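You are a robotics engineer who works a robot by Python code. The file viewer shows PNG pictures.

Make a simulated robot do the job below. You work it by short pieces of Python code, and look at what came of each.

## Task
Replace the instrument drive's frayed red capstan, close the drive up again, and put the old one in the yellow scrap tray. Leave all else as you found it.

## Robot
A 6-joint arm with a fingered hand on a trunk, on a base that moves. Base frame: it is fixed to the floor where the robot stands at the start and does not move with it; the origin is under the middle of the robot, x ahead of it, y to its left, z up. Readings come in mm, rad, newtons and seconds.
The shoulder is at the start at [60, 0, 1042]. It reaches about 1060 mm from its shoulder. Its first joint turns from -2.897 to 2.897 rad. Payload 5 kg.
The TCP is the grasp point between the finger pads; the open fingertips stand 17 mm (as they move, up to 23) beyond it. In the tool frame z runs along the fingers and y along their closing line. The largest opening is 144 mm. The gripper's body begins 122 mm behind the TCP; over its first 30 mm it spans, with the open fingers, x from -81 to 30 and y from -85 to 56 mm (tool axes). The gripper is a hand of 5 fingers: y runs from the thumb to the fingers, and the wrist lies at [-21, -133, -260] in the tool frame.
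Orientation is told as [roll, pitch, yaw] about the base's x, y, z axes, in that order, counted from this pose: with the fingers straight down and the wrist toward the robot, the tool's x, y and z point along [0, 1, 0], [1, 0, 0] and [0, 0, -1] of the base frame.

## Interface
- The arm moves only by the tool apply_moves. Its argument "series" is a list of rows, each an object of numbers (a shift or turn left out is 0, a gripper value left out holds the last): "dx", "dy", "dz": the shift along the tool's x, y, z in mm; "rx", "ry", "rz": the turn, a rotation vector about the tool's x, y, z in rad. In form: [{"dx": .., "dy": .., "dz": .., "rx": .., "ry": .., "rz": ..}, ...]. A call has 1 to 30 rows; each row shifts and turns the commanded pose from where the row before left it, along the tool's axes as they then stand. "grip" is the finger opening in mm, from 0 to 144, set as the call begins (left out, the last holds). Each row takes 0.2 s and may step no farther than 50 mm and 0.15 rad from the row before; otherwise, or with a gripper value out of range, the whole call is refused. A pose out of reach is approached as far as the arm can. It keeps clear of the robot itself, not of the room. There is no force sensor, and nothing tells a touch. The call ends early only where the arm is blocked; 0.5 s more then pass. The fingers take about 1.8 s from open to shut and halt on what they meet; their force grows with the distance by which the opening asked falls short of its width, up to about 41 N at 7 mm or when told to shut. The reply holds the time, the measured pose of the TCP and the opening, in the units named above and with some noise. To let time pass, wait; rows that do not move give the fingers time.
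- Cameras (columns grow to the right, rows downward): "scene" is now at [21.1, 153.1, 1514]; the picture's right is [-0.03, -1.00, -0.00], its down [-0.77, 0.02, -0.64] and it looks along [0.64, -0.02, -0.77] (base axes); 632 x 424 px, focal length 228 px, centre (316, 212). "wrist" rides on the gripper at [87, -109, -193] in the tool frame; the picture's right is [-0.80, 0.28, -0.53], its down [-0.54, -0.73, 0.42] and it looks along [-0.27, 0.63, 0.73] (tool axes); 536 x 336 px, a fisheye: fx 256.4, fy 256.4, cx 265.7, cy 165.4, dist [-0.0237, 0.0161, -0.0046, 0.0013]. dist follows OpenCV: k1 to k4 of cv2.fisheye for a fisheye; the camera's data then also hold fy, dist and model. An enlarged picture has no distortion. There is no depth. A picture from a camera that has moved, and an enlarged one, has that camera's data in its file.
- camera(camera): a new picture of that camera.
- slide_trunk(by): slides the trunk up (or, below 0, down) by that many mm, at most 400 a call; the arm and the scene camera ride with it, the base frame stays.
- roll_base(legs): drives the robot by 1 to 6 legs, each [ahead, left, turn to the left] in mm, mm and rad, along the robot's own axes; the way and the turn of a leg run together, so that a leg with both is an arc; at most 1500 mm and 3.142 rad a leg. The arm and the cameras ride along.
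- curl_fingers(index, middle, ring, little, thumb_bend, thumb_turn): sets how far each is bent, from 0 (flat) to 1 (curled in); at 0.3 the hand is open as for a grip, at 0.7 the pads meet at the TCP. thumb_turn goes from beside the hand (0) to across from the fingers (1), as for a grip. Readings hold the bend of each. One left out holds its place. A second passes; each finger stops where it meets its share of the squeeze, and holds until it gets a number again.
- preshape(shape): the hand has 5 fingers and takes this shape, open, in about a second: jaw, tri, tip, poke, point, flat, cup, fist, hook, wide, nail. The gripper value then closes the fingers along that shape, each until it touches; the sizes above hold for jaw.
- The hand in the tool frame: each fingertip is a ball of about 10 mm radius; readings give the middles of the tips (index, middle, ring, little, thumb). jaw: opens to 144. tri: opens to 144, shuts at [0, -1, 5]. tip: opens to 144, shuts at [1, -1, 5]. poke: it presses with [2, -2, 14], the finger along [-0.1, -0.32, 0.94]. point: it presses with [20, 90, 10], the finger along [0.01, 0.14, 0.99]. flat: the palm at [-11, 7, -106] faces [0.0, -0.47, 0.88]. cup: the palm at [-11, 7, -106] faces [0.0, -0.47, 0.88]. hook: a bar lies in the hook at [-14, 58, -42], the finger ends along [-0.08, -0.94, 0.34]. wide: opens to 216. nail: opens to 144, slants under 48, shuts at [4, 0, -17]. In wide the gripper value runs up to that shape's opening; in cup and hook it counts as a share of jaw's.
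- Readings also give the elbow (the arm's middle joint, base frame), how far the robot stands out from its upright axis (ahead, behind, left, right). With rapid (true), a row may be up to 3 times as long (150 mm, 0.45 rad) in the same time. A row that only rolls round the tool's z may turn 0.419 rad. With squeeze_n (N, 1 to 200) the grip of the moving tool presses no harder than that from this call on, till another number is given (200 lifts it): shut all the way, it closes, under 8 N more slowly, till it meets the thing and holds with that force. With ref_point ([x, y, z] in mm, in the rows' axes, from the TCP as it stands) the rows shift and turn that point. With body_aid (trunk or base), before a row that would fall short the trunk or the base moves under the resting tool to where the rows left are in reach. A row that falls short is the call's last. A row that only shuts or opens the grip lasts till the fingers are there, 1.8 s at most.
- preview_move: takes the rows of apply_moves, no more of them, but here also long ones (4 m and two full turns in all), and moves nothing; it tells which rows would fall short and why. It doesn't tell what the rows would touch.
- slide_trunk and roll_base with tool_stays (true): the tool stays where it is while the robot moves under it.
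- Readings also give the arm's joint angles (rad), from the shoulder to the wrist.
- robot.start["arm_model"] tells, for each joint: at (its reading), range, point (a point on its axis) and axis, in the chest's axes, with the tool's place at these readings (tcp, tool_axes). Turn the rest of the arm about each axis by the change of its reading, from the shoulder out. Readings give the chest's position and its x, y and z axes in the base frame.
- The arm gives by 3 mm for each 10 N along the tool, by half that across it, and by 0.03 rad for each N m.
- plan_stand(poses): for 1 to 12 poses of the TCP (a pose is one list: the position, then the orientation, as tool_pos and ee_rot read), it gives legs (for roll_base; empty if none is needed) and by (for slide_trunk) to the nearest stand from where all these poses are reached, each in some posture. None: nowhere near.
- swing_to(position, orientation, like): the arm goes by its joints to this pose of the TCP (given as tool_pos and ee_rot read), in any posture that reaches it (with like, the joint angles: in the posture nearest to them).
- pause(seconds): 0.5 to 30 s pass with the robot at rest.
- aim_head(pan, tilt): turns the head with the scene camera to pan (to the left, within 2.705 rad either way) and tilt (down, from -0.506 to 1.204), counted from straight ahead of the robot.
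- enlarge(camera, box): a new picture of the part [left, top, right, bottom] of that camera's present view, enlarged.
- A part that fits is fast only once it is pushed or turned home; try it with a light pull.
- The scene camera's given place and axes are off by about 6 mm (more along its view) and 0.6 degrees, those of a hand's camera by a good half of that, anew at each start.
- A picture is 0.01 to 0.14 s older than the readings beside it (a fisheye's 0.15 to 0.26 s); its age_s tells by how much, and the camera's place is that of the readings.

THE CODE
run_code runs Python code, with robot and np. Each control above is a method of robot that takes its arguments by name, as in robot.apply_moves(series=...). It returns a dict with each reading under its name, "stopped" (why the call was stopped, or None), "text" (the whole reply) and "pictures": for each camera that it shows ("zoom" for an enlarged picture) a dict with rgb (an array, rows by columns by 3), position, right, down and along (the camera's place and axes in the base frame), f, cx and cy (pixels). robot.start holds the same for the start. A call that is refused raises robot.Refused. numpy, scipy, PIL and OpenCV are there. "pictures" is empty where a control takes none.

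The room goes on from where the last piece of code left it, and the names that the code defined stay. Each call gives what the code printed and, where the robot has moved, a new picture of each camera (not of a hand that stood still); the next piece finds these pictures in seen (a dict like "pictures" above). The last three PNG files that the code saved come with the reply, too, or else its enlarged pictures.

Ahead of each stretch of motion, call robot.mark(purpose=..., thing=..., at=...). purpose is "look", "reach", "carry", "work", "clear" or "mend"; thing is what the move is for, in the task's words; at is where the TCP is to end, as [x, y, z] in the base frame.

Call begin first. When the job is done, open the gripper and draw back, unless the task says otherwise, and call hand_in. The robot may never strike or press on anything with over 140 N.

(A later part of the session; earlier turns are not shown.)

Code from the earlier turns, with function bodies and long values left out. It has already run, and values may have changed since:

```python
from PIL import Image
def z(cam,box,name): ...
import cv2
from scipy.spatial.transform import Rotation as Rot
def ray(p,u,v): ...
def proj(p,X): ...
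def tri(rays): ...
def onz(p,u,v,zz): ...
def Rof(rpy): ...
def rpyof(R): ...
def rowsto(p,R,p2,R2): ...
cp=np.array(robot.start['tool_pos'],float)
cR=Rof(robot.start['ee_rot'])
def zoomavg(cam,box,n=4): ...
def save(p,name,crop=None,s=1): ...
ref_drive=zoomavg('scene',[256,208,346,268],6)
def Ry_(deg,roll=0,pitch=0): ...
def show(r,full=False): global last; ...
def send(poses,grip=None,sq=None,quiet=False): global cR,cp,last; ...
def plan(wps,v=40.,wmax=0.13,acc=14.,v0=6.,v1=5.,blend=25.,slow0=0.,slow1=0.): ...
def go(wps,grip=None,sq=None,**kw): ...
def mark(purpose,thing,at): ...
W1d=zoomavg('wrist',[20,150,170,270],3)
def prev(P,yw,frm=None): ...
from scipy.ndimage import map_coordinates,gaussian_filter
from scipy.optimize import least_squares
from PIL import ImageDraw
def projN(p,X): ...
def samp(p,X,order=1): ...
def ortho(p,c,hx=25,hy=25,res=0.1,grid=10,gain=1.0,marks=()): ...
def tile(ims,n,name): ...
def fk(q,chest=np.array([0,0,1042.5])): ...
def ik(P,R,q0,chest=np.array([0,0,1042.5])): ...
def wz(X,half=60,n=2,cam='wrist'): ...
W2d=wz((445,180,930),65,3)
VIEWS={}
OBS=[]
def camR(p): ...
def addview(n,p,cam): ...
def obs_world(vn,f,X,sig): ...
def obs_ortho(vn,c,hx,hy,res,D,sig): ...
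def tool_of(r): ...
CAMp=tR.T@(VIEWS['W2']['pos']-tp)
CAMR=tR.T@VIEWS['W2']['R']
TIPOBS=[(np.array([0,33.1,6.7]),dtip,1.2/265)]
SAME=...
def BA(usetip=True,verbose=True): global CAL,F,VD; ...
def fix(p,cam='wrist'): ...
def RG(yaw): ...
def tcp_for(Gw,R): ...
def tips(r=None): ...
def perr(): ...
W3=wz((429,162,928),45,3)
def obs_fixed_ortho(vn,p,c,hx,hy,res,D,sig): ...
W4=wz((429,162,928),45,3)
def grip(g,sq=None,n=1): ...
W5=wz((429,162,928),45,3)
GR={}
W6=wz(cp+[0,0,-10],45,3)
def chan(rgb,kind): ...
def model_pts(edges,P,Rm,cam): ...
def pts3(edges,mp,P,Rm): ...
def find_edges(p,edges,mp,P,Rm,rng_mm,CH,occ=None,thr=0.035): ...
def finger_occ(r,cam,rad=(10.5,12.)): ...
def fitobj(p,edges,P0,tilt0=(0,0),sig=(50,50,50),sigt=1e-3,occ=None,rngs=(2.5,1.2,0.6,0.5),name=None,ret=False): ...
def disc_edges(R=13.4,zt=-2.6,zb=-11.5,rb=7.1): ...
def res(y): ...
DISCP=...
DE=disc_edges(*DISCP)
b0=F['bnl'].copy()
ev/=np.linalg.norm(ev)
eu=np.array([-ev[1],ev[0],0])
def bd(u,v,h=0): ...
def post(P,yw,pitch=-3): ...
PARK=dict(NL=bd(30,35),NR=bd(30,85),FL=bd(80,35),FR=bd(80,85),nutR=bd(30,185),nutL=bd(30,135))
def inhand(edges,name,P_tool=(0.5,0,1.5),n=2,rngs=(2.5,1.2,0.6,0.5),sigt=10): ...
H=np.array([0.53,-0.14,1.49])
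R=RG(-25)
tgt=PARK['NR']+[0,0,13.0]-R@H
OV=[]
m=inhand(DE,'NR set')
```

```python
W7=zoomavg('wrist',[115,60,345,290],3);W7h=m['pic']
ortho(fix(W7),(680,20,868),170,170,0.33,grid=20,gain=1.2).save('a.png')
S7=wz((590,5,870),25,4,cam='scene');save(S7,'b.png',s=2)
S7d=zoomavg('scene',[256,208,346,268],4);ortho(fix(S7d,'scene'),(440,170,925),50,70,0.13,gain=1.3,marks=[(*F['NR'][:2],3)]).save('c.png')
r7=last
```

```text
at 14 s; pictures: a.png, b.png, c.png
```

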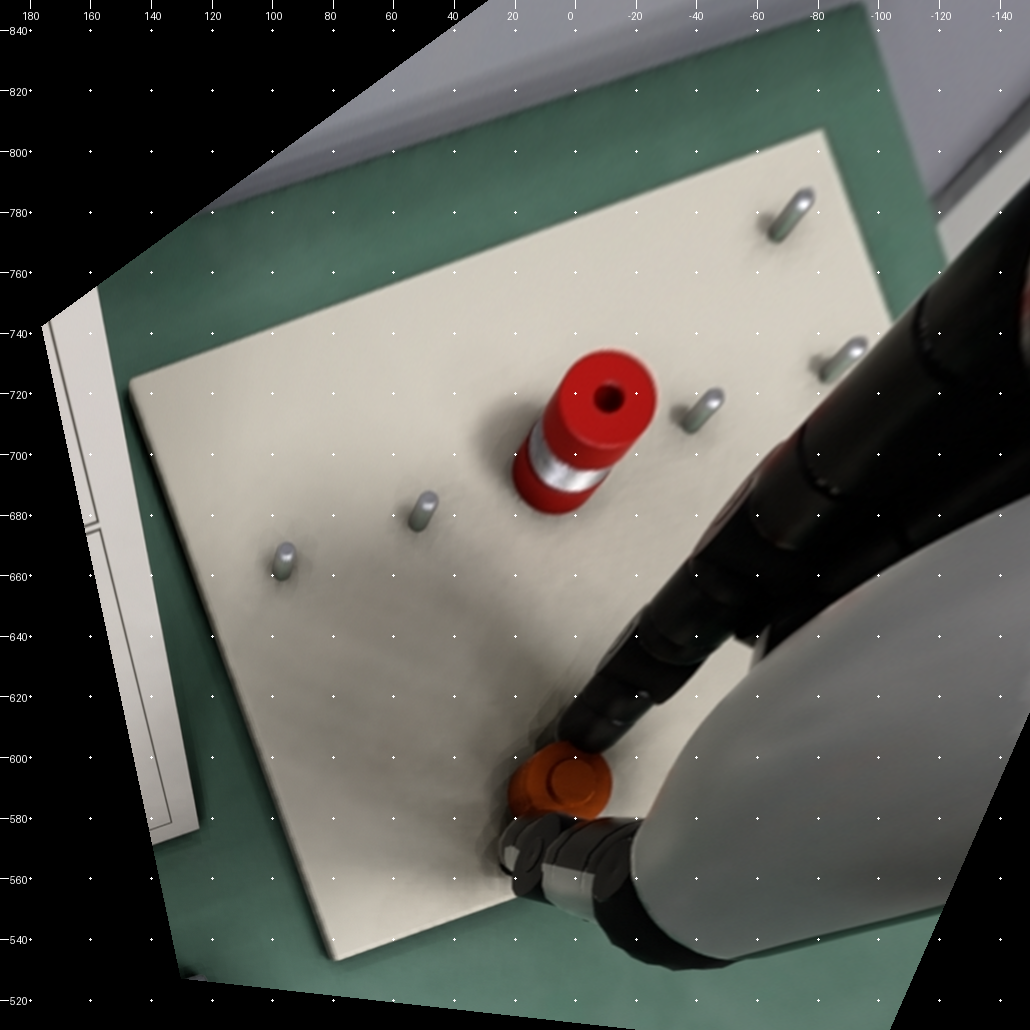

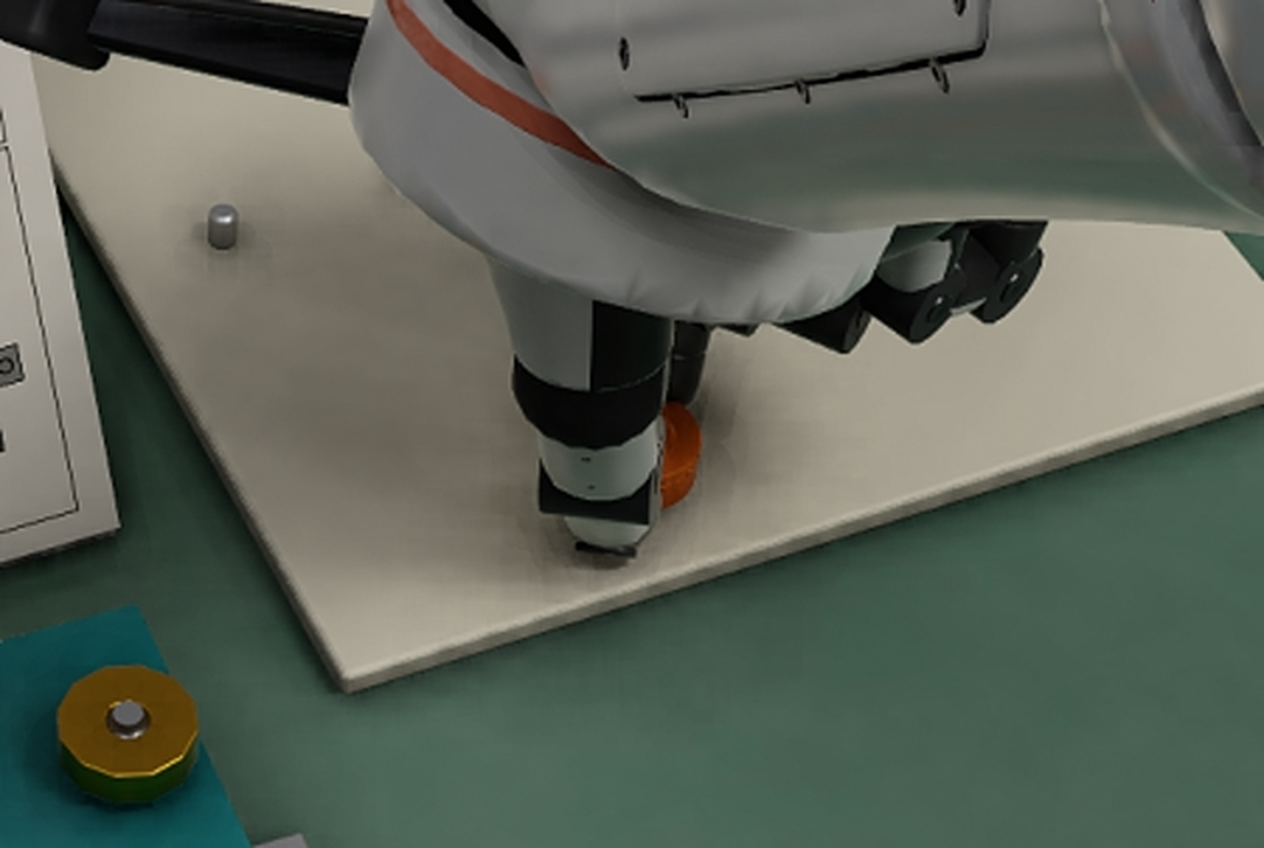

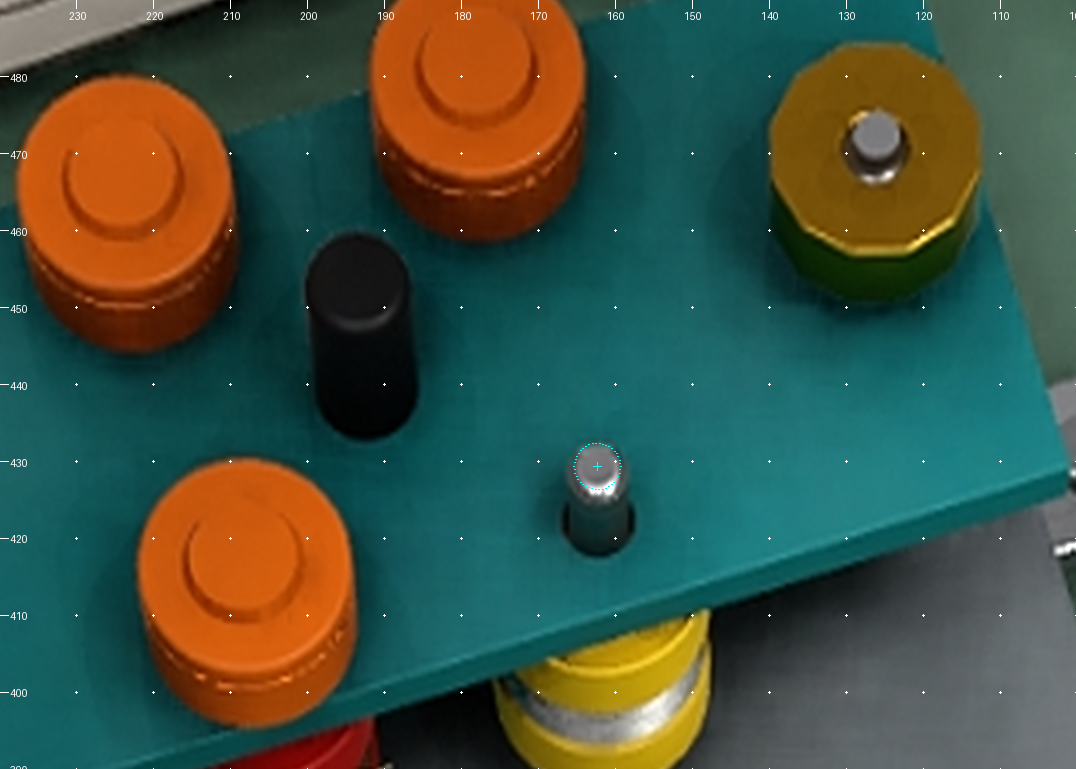

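```python
import inspect
addview('W7',W7,'wrist')
obs_fixed_ortho('W7',W7,(680,20,868),170,170,0.33,dict(p1=(286,552),p2=(428,501),cap=(609,398),p4=(714,398),p5=(857,347),p6=(805,197),bfr=(822,129),bfl=(130,381),bnl=(335,959)),0.5)
addview('W4',W4,'wrist');obs_fixed_ortho('W4',W4,(429,162,929.59),50,50,0.12,dict(NR=(412,405),knob=(169,235),postR=(722,69)),0.25)
VSIG=np.array([.6,.6,.6,1.5,1.5,1.5])
EXTRA=[]
def BA(usetip=True,verbose=True):
    global F,CAL,VD
    fs=sorted({o[1] for o in OBS});vs=list(VIEWS)
    X0=[F[f] if f in F else tri([(VIEWS[v]['pos'],VIEWS[v]['R']@d) for v,g,d,s in OBS if g==f])[0] for f in fs]
    def unpack(x): return {'wrist':x[:6],'scene':x[6:12]},dict(zip(vs,x[12:12+6*len(vs)].reshape(-1,6))),dict(zip(fs,x[12+6*len(vs):].reshape(-1,3)))
    iv=np.array([vs.index(o[0]) for o in OBS]);jf=np.array([fs.index(o[1]) for o in OBS]);D=np.array([o[2] for o in OBS]);SG=np.array([o[3] for o in OBS])
    VP=np.array([VIEWS[v]['pos'] for v in vs]);VR=np.array([VIEWS[v]['R'] for v in vs]);isw=np.array([VIEWS[v]['cam']=='wrist' for v in vs])
    def res(x):
        C,Vd,X=unpack(x);vd=x[12:12+6*len(vs)].reshape(-1,6);XX=x[12+6*len(vs):].reshape(-1,3)
        c=vd+np.where(isw[:,None],C['wrist'],C['scene']);pp=VP+np.einsum('nij,nj->ni',VR,c[:,:3]);RR=VR@Rot.from_rotvec(c[:,3:]/1000).as_matrix()
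        e=np.einsum('nji,nj->ni',RR[iv],XX[jf]-pp[iv]);e/=np.linalg.norm(e,axis=1)[:,None]
        out=list(((e-D)/SG[:,None]).ravel())
        out+=list(C['wrist']/[2,2,3,4,4,4])+list(C['scene']/[4,4,6,7,7,7])+list((vd/VSIG).ravel())
        for g,s in SAME:
            zz=np.array([X[f][2] for f in g if f in X])
            if len(zz)>1: out+=list((zz-zz.mean())/s)
        if usetip:
            c=C['wrist']
            for T,d,s in TIPOBS:
                e=(CAMR@Rot.from_rotvec(c[3:]/1000).as_matrix()).T@(T-CAMp-CAMR@c[:3]);e/=np.linalg.norm(e);out+=list((e-d)/s)
        for fn in EXTRA: out+=list(fn(X))
        return np.array(out)
    s=least_squares(res,np.r_[np.zeros(12+6*len(vs)),np.ravel(X0)],loss='soft_l1',f_scale=2.)
    CAL,VD,F=unpack(s.x);sd=np.sqrt(np.diag(np.linalg.inv(s.jac.T@s.jac)));C2,_,Fs=unpack(sd)
    if verbose:
        print('cost',s.cost,'n',len(OBS));print('wrist',CAL['wrist'],C2['wrist']);print('scene',CAL['scene'],C2['scene'])
        for v in vs: print(v,VD[v],'world',VIEWS[v]['R']@VD[v][:3])
        for f in fs: print(f,F[f],Fs[f])
        rr=s.fun[:3*len(OBS)].reshape(-1,3)
        print([(o[0],o[1],round(np.linalg.norm(e),1)) for o,e in zip(OBS,rr) if np.linalg.norm(e)>2.2])
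BA()
```

```text
cost 29.417693473406644 n 84
wrist [ 1.21 -0.76  3.86 -0.31 -2.79  3.24] [1.04 1.09 2.64 2.23 1.77 2.24]
scene [ -0.48  -0.99 -12.91   3.45  -3.     0.44] [2.35 2.17 3.5  2.93 2.77 2.8 ]
S0 [-0.01 -0.02 -0.09  0.15 -0.13  0.02] world [-0.04  0.01  0.08]
W0 [ 0.21 -0.71 -0.16  0.52  0.3   1.16] world [0.47 0.26 0.53]
W1 [-0.17  0.22  1.29 -0.57 -0.55 -2.37] world [ 0.47 -0.51 -1.12]
W2 [-0.56 -0.18 -0.87  1.37 -0.57  0.46] world [-0.12  0.96  0.41]
W3 [ 0.05 -0.27  0.01  0.34  0.1   0.08] world [ 0.23 -0.01  0.15]
W7 [ 0.72  0.52 -0.05 -1.06  0.6   0.38] world [-0.55 -0.68  0.19]
W4 [-0.11  0.49  0.14 -0.87 -0.26  0.3 ] world [-0.32 -0.14 -0.38]
FL [464.22 224.74 930.19] [1.4  1.54 2.15]
FR [478.83 178.95 930.2 ] [1.39 1.49 2.15]
NL [414.78 209.   930.19] [1.43 1.54 2.15]
NR [429.27 163.2  930.2 ] [1.4  1.5  2.15]
bfl [734.98 147.39 858.39] [1.58 1.6  2.28]
bfr [820.82 -92.41 858.35] [1.73 1.5  2.27]
bnl [532.65  76.23 858.17] [1.41 1.47 2.26]
bnr [ 618.51 -164.21  858.3 ] [1.65 1.48 2.28]
cap [700.6    0.89 885.28] [1.48 1.43 2.28]
knob [447.01 193.97 934.54] [1.41 1.5  2.19]
p1 [667.24  95.11 868.27] [1.39 1.46 2.24]
p2 [684.04  48.05 868.28] [1.4  1.44 2.24]
p4 [717.83 -46.38 868.25] [1.47 1.44 2.24]
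p5 [734.56 -93.39 868.27] [1.53 1.45 2.24]
p6 [783.73 -76.02 868.27] [1.58 1.46 2.24]
pfl [449.45 309.67 915.1 ] [1.48 1.67 2.17]
pfr [508.55 123.53 915.09] [1.38 1.46 2.17]
pnl [377.5  287.01 915.1 ] [1.51 1.67 2.17]
pnr [436.58 101.   915.08] [1.43 1.48 2.16]
postL [418.45 283.51 931.63] [1.45 1.63 2.17]
postR [468.03 127.39 931.62] [1.38 1.47 2.16]
[('W1', 'bfl', np.float64(2.2))]
at 14 s; pictures: none, as the robot has not moved
```

```python
def track(p0,p1,X,half=14):
    """shift (in the plane z=X.z, by p0's camera) of the patch round X between two like-framed pictures"""
    a=samp(p0,grid3(X,half)).mean(-1).astype(np.float32);q=dict(p0);q['rgb']=p1['rgb'];b=samp(q,grid3(X,half)).mean(-1).astype(np.float32)
    Wm=np.eye(2,3,dtype=np.float32)
    try: cc,Wm=cv2.findTransformECC(a,b,Wm,cv2.MOTION_TRANSLATION,(3,100,1e-5),None,5)
    except Exception as e: return None
    return np.array([-Wm[1,2],-Wm[0,2]])*0.2
def grid3(X,half,res=0.2):
    s=half-(np.arange(int(2*half/res))+.5)*res
    A_,B_=np.meshgrid(X[0]+s,X[1]+s,indexing='ij');return np.stack([A_,B_,np.full_like(A_,X[2])],-1)
r=send([(cp+[0,0,-1.3],cR),(cp+[0,0,-2.5],cR)]);tips()
W8=zoomavg('wrist',[115,60,345,290],3)
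for f in ['p1','p2','cap','bnl','bfl']:
    X=F[f];d=X-fix(W7)['position'];print(f,track(fix(W7),W8,X),'per mm of descent',d[:2]/-d[2])
OV=[];m=inhand(DE,'NR set');save(m['pic'],'a.png',s=1.5);tile(OV,1,'b.png')
```

```text
t=14.9 pos=[589.1   6.  874.7] cmd=[588.51   4.57 870.81] err=[0.59 1.43 3.89] yaw=-25.2 rerr=[ 0.36  0.23 -0.14] open=22.8 stopped=None
index [606.49  -1.92 870.68] thumb [567.52  14.27 870.93] mid [587.     6.17 870.8 ] | tool [ 0.2 18.9  4.9] [ -1.7 -23.2   2.7]
p1 [ 0.09 -1.16] per mm of descent [ 0.75 -0.19]
p2 [ 0.18 -1.27] per mm of descent [ 0.83 -0.43]
cap [ 0.41 -1.53] per mm of descent [ 1.01 -0.74]
bnl [-0.1  -1.15] per mm of descent [ 0.05 -0.27]
bfl [ 0.17 -1.52] per mm of descent [1.04 0.08]
NR set world [588.04   6.3  876.61   4.88  -6.11] tool [-0.17 -0.99 -1.95] {'n': 89, 'med': np.float64(0.09175234552278556)}
at 15 s; pictures: scene, wrist, a.png, b.png
```

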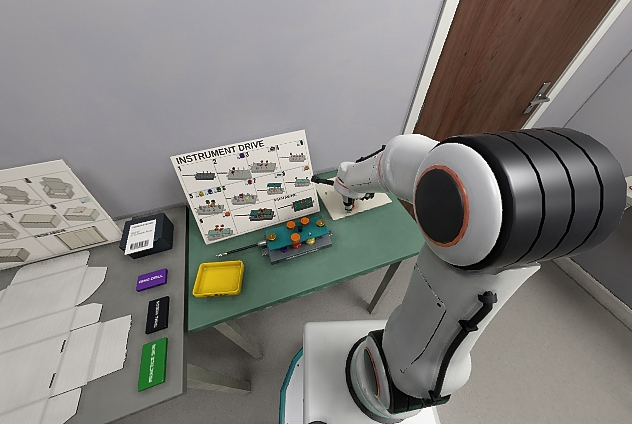

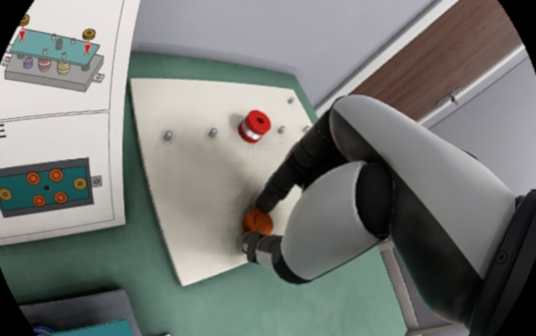

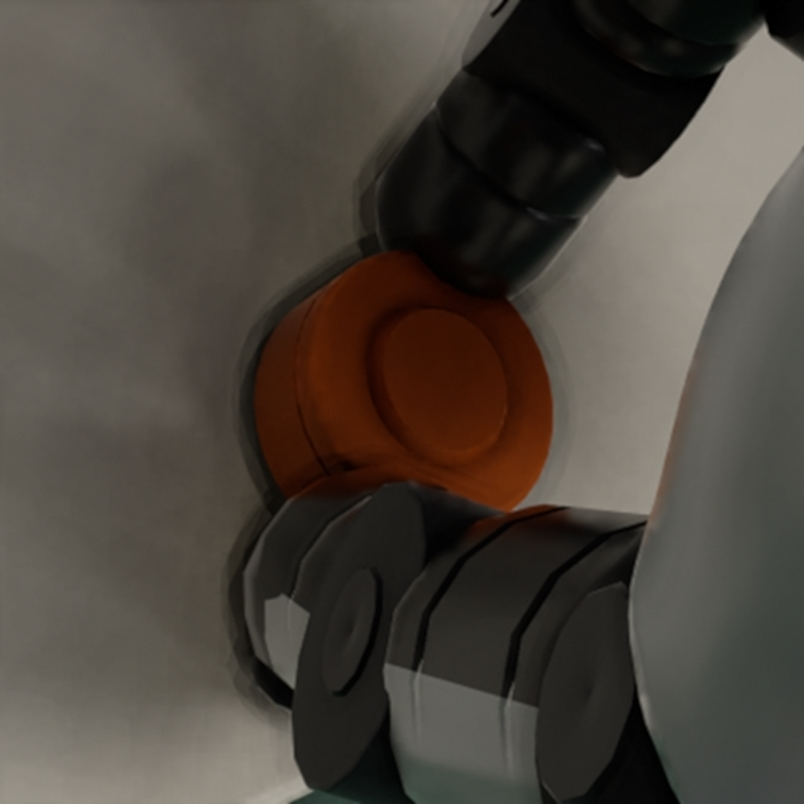

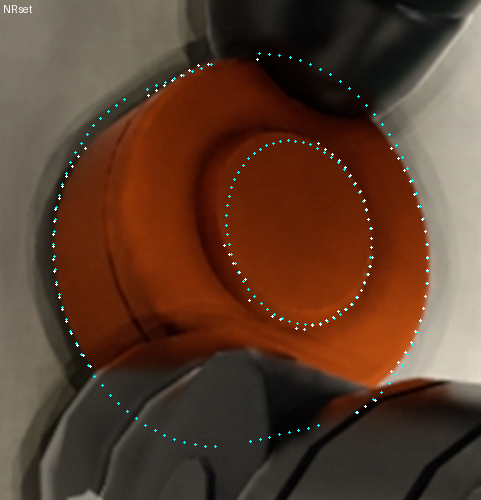

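```python
HG=np.array([0.3,-0.3,1.2])
def release_and(wps,g=38,up=0.,lift=14,wait=2,**kw):
    global cp
    c0=cp.copy();pre=[(c0+[0,0,up],cR)]*wait
    cp=c0+[0,0,up];ps=plan(wps,v0=6,slow0=6,**kw);cp=c0
    assert len(pre+ps)<=30,len(pre+ps)
    return send(pre+ps,grip=g)
mark('clear','orange disc on the white board',cp+[0,0,40])
release_and([(cp+[0,0,40],cR)],up=3.0,v1=14)
PIC_NR=wz(PARK['NR']+[0,0,8],40,2)
R=RG(-25);tgt=F['FL']-R@HG
mark('reach','far left orange disc',tgt)
r=go([(np.array([570,35,968.]),R),(tgt+[0,0,38],R),(tgt+[0,0,2],R)],v=38,v0=14,v1=4,slow1=6,blend=22);tips()
W9=wz(F['FL'],45,2);save(W9,'a.png',s=1.5);save(PIC_NR,'c.png')
OV=[];q=fix(W9);x,info=fitobj(q,DE,F['FL'],occ=finger_occ(last,q['position']),name='FL');tp,tR=tool_of(last);print(x,info,tR.T@(x[:3]-tp));tile(OV,1,'b.png')
```

```text
t=17.1 pos=[587.7   4.2 908.8] cmd=[588.51   4.57 910.81] err=[-0.81 -0.37 -2.01] yaw=-25.2 rerr=[-0.12  0.02 -0.22] open=37.7 stopped=None
t=19.9 pos=[464.2 224.8 933.3] cmd=[464.31 224.37 933.4 ] err=[-0.11  0.43 -0.1 ] yaw=-25.2 rerr=[-0.12  0.02 -0.22] open=37.7 stopped=None
index [490.28 212.84 928.61] thumb [435.85 236.59 928.17] mid [463.06 224.72 928.39] | tool [ 0.3 28.4  6.2] [ -1.4 -30.9   3.5]
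[464.9  225.57 930.08   0.     0.  ] {'n': 135, 'med': np.float64(0.08171146232264305)} [1.   0.14 3.23]
at 20 s; pictures: scene, wrist, a.png, c.png, b.png
```

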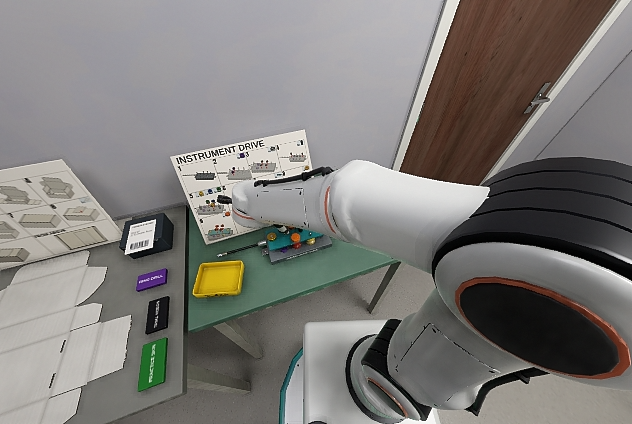

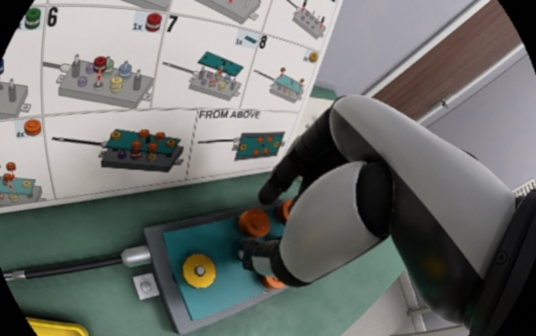

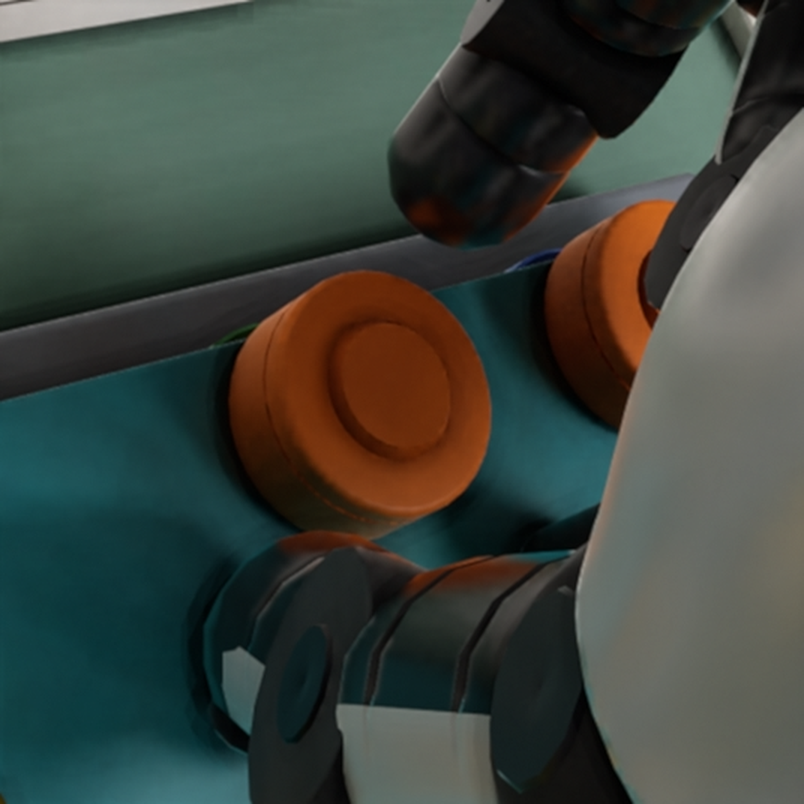

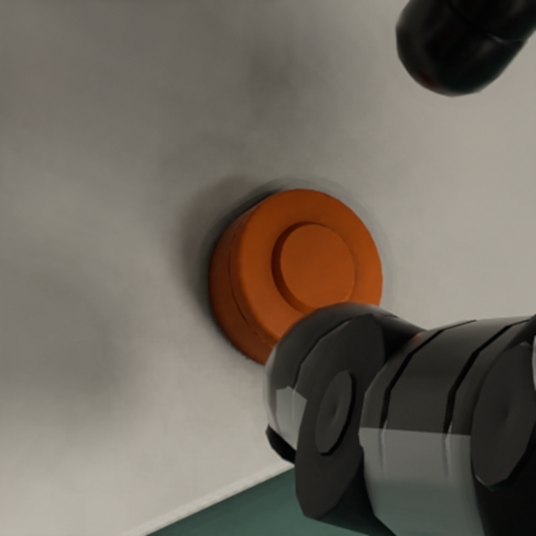

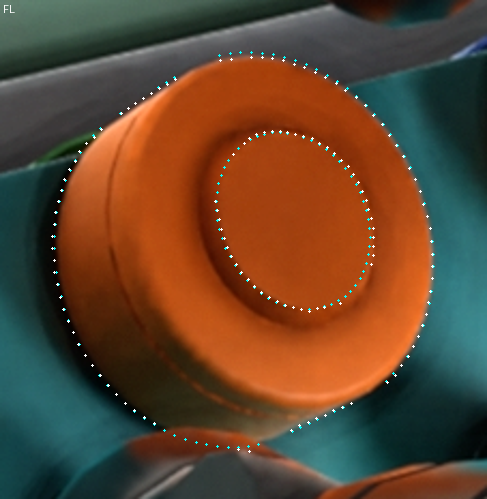

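```python
send([(cp+cR@np.array([0.5,0,0])+[0,0,-1.3],cR)]);tips()
mark('work','pull the far left orange disc off its shaft',cp+[0,0,30])
grip(0,25)
OV=[];m=inhand(DE,'FL gripped',(0.5,0,2.5));GR['FL']=dict(cp=cp.copy(),cR=cR.copy(),m=m,r=last)
save(m['pic'],'a.png',s=1.5)
r=go([(cp+[0,0,32],cR)],v=9,acc=4,v0=2.5,v1=7,slow0=8);tips()
m=inhand(DE,'FL up',(0.5,0,2.5));save(m['pic'],'b.png',s=1.5);tile(OV,2,'c.png')
```

```text
t=20.2 pos=[463.8 226.5 933.4] cmd=[464.52 224.82 932.1 ] err=[-0.72  1.68  1.3 ] yaw=-25.3 rerr=[-0.05  0.17 -0.27] open=37.7 stopped=None
index [489.85 214.52 928.63] thumb [435.45 238.33 928.36] mid [462.65 226.42 928.49] | tool [ 0.3 28.4  6.2] [ -1.4 -30.9   3.5]
t=21.3 pos=[464.1 226.8 933.1] cmd=[464.52 224.82 932.1 ] err=[-0.42  1.98  1.  ] yaw=-25.3 rerr=[-0.05  0.17 -0.27] open=20.6 stopped=None
index [483.77 219.39 928.64] thumb [444.39 236.31 928.2 ] mid [464.08 227.85 928.42] | tool [ 1.7 20.7  5.5] [  0.2 -22.1   3.8]
FL gripped world [463.02 224.77 931.1    0.75   0.82] tool [-2.3  -0.21  2.  ] {'n': 101, 'med': np.float64(0.05747931099676702)}
t=23.1 pos=[463.6 225.6 963. ] cmd=[464.52 224.82 964.1 ] err=[-0.92  0.78 -1.1 ] yaw=-25.3 rerr=[-0.09  0.07 -0.27] open=14.1 stopped=None
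index [470.56 225.41 961.72] thumb [455.6  230.59 962.01] mid [463.08 228.   961.87] | tool [2.8 6.3 1.6] [ 1.1 -9.4  0.5]
FL up world [469.83 211.53 922.08  -5.6   11.05] tool [-9.99  9.5  41.49] {'n': 14, 'med': np.float64(0.04733896688688791)}
at 23 s; pictures: scene, wrist, a.png, b.png, c.png
```

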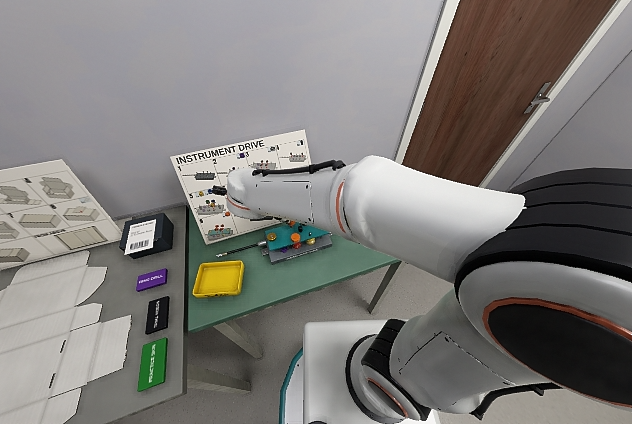

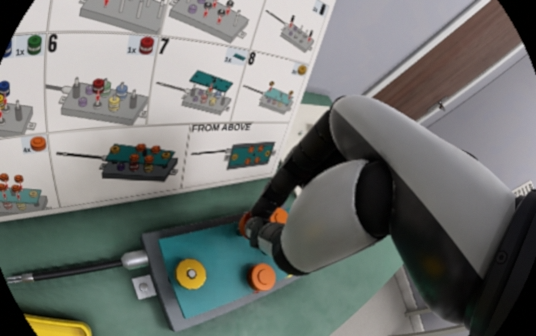

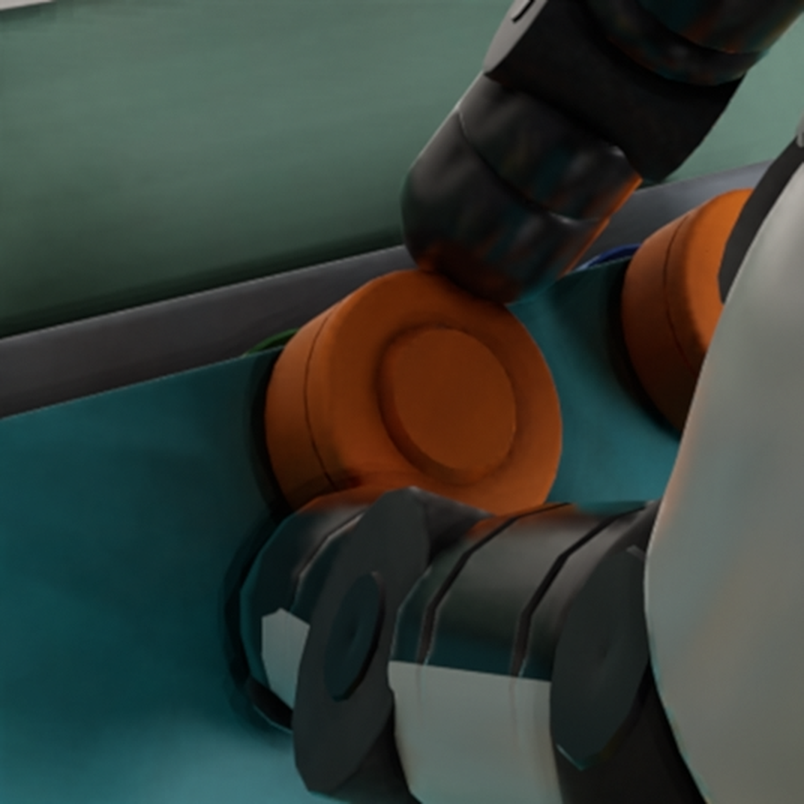

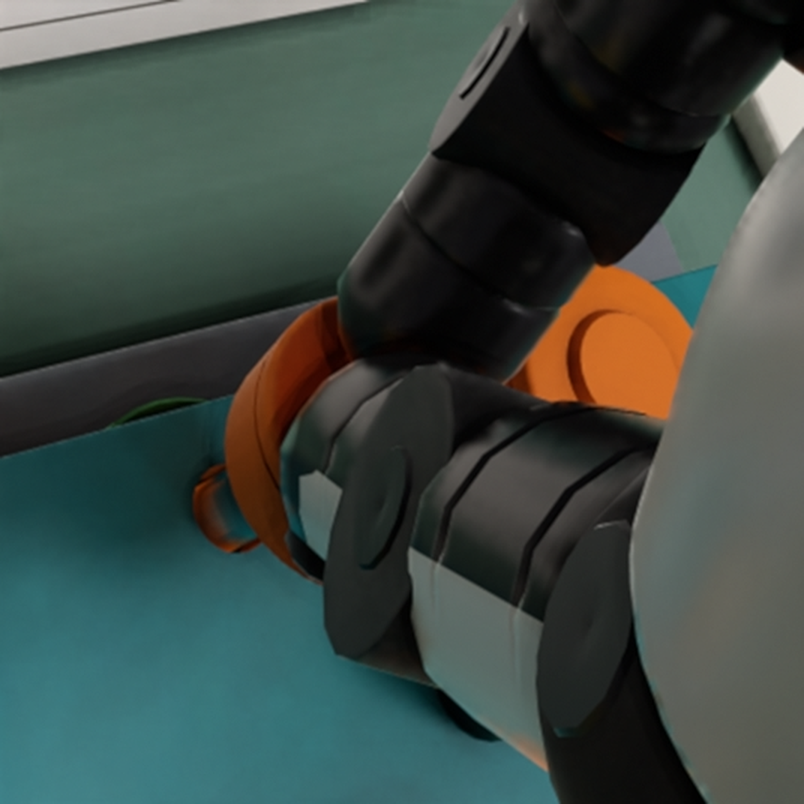

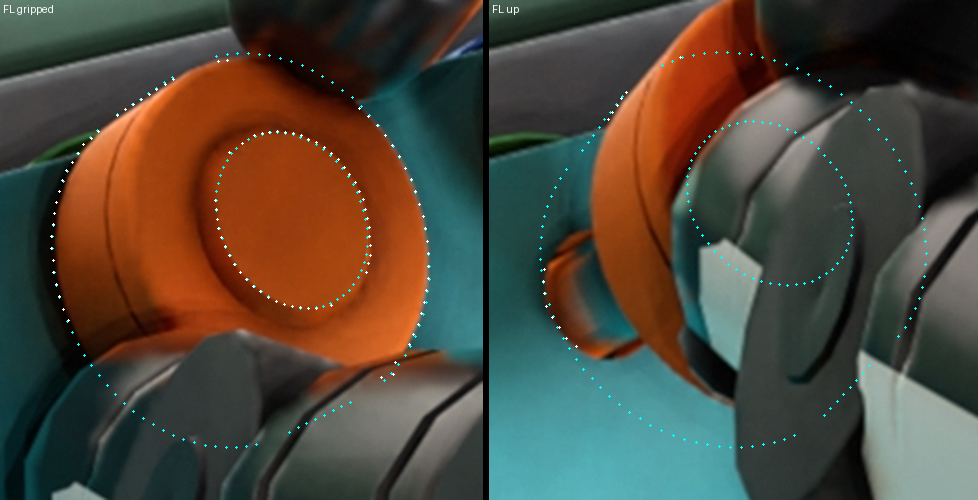

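```python
print(last['text'])
A1=wz((464,225,945),30,3);save(A1,'a.png',s=1.7)
A2=wz((464,225,940),25,3,cam='scene');save(A2,'b.png',s=2)
r=robot.camera(camera='wrist');save(r['pictures']['wrist'],'c.png',s=2)
```

```text
t: 23.1
tool_pos: [463.6, 225.6, 963.0]
ee_rot: [-0.002, -0.052, -0.441]
opening: 14.1
shape: tip
bend: [0.71, 1.0, 1.0, 1.0, 0.67, 1.0]
fingertips: [[2.8, 6.3, 1.6], [-12.1, -4.3, -83.1], [-35.9, -7.0, -92.2], [-51.4, -8.3, -100.0], [1.1, -9.4, 0.5]]
joint angles: [-0.796, -0.098, 0.0, 2.218, -1.143, 1.114, 1.419]
elbow: [61.3, 6.2, 1395.4]
joints allow a turn about the tool's z of: [2.793, -0.698]
trunk travel left (down, up): [-451.0, 139.0]
robot x, y, heading: [0.6, -1.0, 0.003]
stands out: [520.0, 319.0, 382.0, 319.0]
chest position: [-0.7, 1.9, 1042.5]
chest axes: [[1.0, 0.0, -0.0003], [0.0, 1.0, -0.0009], [0.0003, 0.0009, 1.0]]
head pan, tilt: [-0.031, 0.874]
at 23 s; pictures: a.png, b.png, c.png
```

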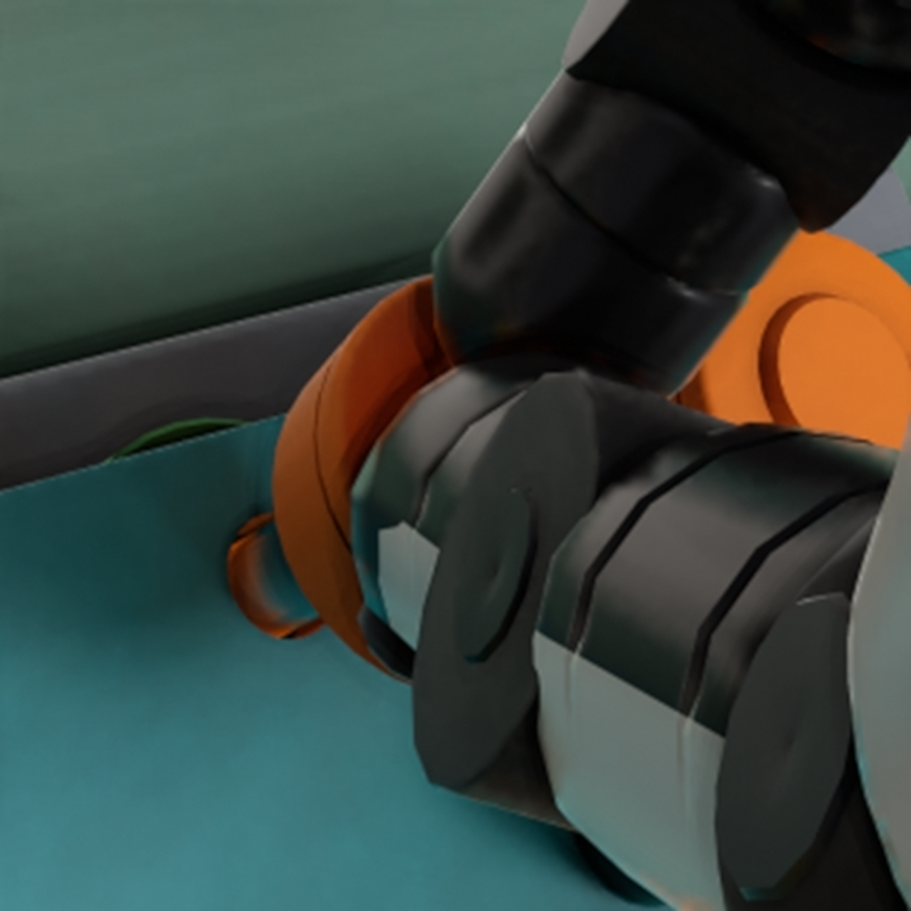

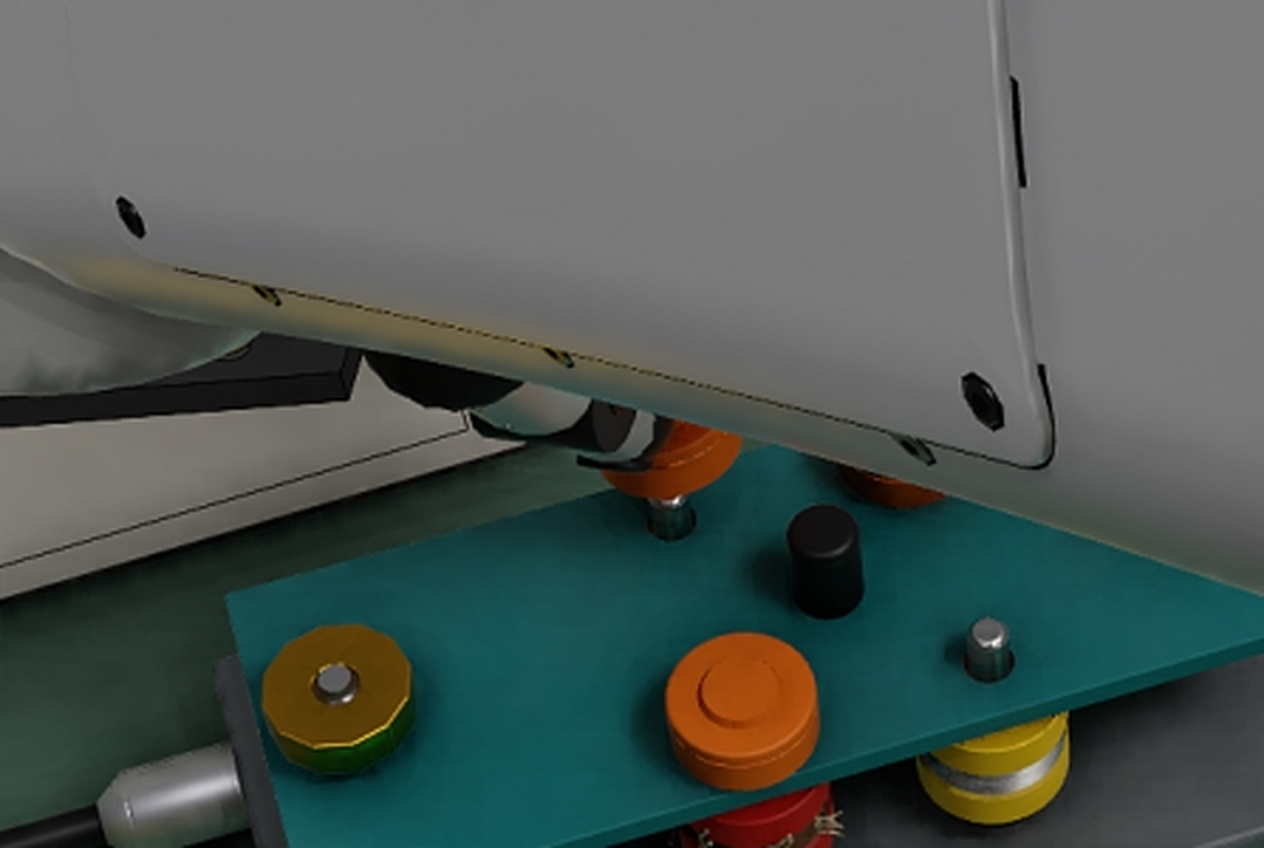

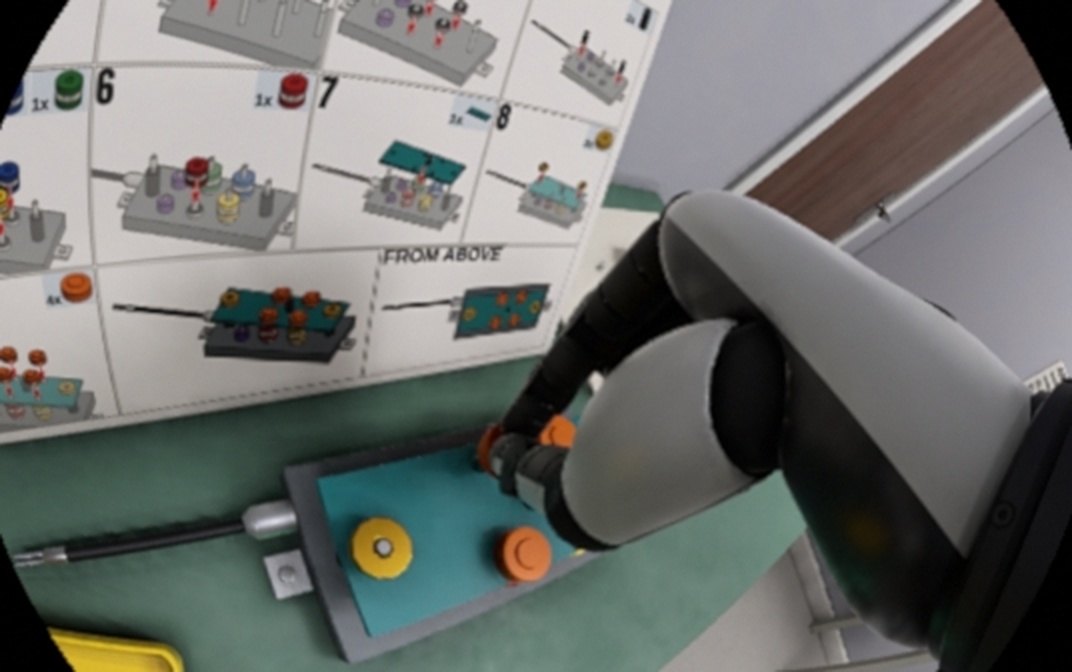

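```python
def chan2(rgb,kind):
    a=gaussian_filter(rgb.astype(float),(0.7,0.7,0));return a
def multi_fit(views,edges,P0,tilt0=(0,0),sig=(50,50,50),sigt=10,rngs=(3,1.5,0.8,0.5),name=''):
    x0=np.r_[P0,tilt0].astype(float);x=x0.copy();RM=lambda x:Rot.from_rotvec([np.radians(x[3]),np.radians(x[4]),0]).as_matrix()
    CHs=[{c:chan(p['rgb'],c) for c in {e[3] for e in edges}} for p,o in views]
    for rg in rngs:
        D=[]
        for (p,occ),CH in zip(views,CHs):
            mp=model_pts(edges,x[:3],RM(x),p['position']);E,sc=find_edges(p,edges,mp,x[:3],RM(x),rg,CH,occ)
            if E: D.append((p,mp,[mp[e[0]] for e in E],np.array([e[1] for e in E]),np.array([e[2] for e in E]),sc))
        res=lambda x:np.concatenate([np.sum((projN(p,pts3(edges,m2,x[:3],RM(x))[0])-U)*Nn,1)/sc/0.15 for p,mp,m2,U,Nn,sc in D]+[(x[:3]-x0[:3])/sig,(x[3:]-x0[3:])/sigt])
        x=least_squares(res,x,loss='cauchy',f_scale=max(1,rg*1.5)).x
    for p,mp,m2,U,Nn,sc in D:
        uu=projN(p,pts3(edges,mp,x[:3],RM(x))[0]);lo=np.floor(uu.min(0)-4*sc).astype(int);hi=np.ceil(uu.max(0)+4*sc).astype(int);k=500/max(hi-lo)
        im=Image.fromarray(np.clip(p['rgb']*1.6,0,255).astype(np.uint8)).crop((*lo,*hi));im=im.resize((int(im.width*k),int(im.height*k)),Image.BICUBIC);d=ImageDraw.Draw(im)
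        for q in (uu-lo)*k: d.ellipse([q[0]-1,q[1]-1,q[0]+1,q[1]+1],fill=(0,255,255))
        for q in (U-lo)*k: d.ellipse([q[0]-1,q[1]-1,q[0]+1,q[1]+1],fill=(255,255,255))
        d.text((3,3),name,fill='white');OV.append(im)
    return x
OV=[];q1=fix(A1);q2=fix(A2,'scene')
x=multi_fit([(q1,None),(q2,None)],DE[2:],(463,227,952),sig=(5,5,5),sigt=5);tp,tR=tool_of(last);Hb=tR.T@(x[:3]-tp);print(x,Hb)
tile(OV,2,'a.png')
```

```text
[463.75 224.41 953.8   -4.02  14.93] [-1.    0.16  9.22]
at 23 s; pictures: a.png
```

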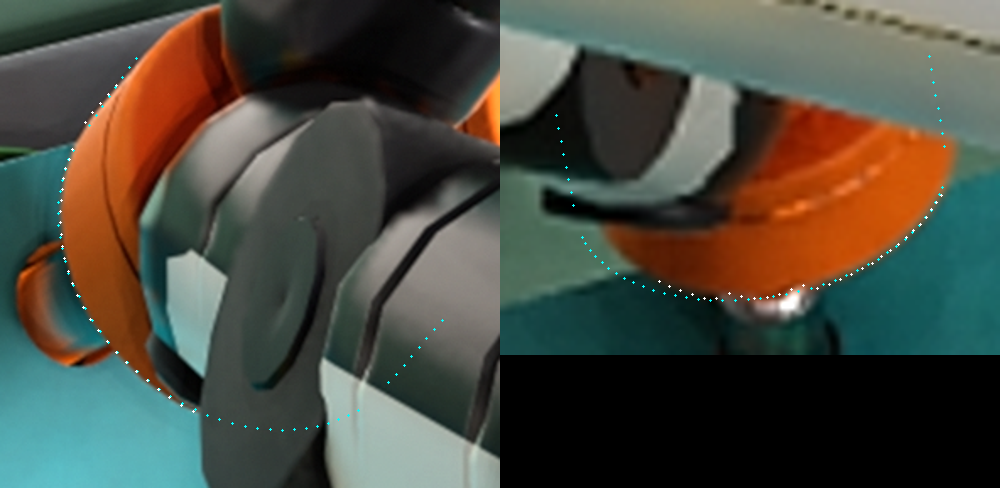

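```python
pw=[(428,277),(385,295),(330,357),(282,430),(273,480),(283,555),(315,615),(365,660)]  # silhouette in A1 (x1.7)
ps_=[(741,440),(735,463),(712,485),(680,496),(650,499),(620,492),(603,476)]  # silhouette in A2 (x2)
gw=[(330,365),(316,420),(320,475),(340,530)];gs=[(722,445),(700,461),(675,469),(655,470)]
def sdf(Pl):
    rr=np.hypot(Pl[...,0],Pl[...,1]);a=rr-(14.1-1);b=np.abs(Pl[...,2]+7.2)-(5.8-1)
    return np.hypot(np.maximum(a,0),np.maximum(b,0))+np.minimum(np.maximum(a,b),0)-1
def resd(x):
    Rm=Rot.from_rotvec(np.radians([x[3],x[4],0])).as_matrix();out=[]
    for q,pts,s in((q1,pw,1.7),(q2,ps_,2)):
        for u,v in pts:
            o,d=ray(q,u/s,v/s);t=(x[:3]-o)@d+np.arange(-25,25,0.1);out.append(sdf((o+t[:,None]*d-x[:3])@Rm).min())
    for q,pts,s in((q1,gw,1.7),(q2,gs,2)):
        for u,v in pts:
            o,d=ray(q,u/s,v/s);ol=(o-x[:3])@Rm;dl=d@Rm;pl=ol+dl*(-5.3-ol[2])/dl[2];out.append(0.6*(np.hypot(*pl[:2])-14.05))
    return np.array(out)
for t0 in [(0,0),(-15,0),(15,0),(0,15),(0,-15),(-20,10)]:
    s=least_squares(resd,np.r_[463,227,952,t0],diff_step=None,x_scale=1,jac='3-point');print(s.x,np.sqrt(np.mean(s.fun**2)),tR.T@(s.x[:3]-tp))
```

```text
[464.09 223.91 953.17  -4.93  13.48] 0.3035757937207106 [-1.3   0.65  9.88]
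[464.1  223.88 953.16  -4.49  13.74] 0.303372339619196 [-1.32  0.68  9.89]
[464.08 223.9  953.2   -4.66  13.45] 0.30333518406224 [-1.32  0.65  9.85]
[464.1  223.86 953.17  -4.05  13.92] 0.30474381924222993 [-1.34  0.69  9.88]
[464.09 223.89 953.18  -4.67  13.52] 0.30334321986117474 [-1.32  0.66  9.87]
[464.08 223.89 953.22  -4.43  13.49] 0.30366736260838656 [-1.32  0.65  9.83]
at 23 s; pictures: none, as the robot has not moved
```

```python
b0=F['bnl'].copy();ev=F['bnr']-F['bnl'];ev[2]=0;ev/=np.linalg.norm(ev);eu=np.array([-ev[1],ev[0],0])
PARK.update(FL=bd(13,24),NL=bd(13,57),FR=bd(13,124),nutR=bd(13,160),nutL=bd(13,196))
Hb=np.array([-1.3,0.66,9.87]);Rl=Rot.from_rotvec(np.radians([4.5,-13.5,0])).as_matrix()@cR
tgt=PARK['FL']+[0,0,13.0]-Rl@Hb
print(robot.preview_move(series=[rowsto(cp,cR,tgt,Rl)])['text'][:100],tgt)
mark('carry','far left orange disc to the white board',tgt)
Rm_=Rot.from_rotvec(np.radians([3.5,-10.5,0])).as_matrix()@cR
r=go([(cp+[0,0,14],cR),(np.r_[tgt[:2]+[-18,14],975.],Rm_),(tgt+[0,0,45],Rl),(tgt+[0,0,2.0],Rl)],v=22,acc=4,v0=4,v1=3,slow1=3,blend=25);tips()
A1=wz(PARK['FL']+[0,0,10],35,2);save(A1,'a.png',s=1.5)
A2=wz(PARK['FL']+[0,0,10],25,3,cam='scene');save(A2,'b.png',s=2)
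```

```text
every row is in reach
fingertips at the last pose, as now bent (base frame): [[558.0, 59.0, 880.0],  [550.16  58.91 880.7 ]
t=27.2 pos=[550.8  58.2 883.3] cmd=[550.16  58.91 882.7 ] err=[ 0.64 -0.71  0.6 ] yaw=-26.5 rerr=[-0.13 -0.19 -0.11] open=14.4 stopped=None
index [557.86  58.07 883.71] thumb [543.21  63.3  880.82] mid [550.54  60.68 882.26] | tool [2.8 6.3 1.6] [ 1.1 -9.4  0.5]
at 27 s; pictures: scene, wrist, a.png, b.png
```

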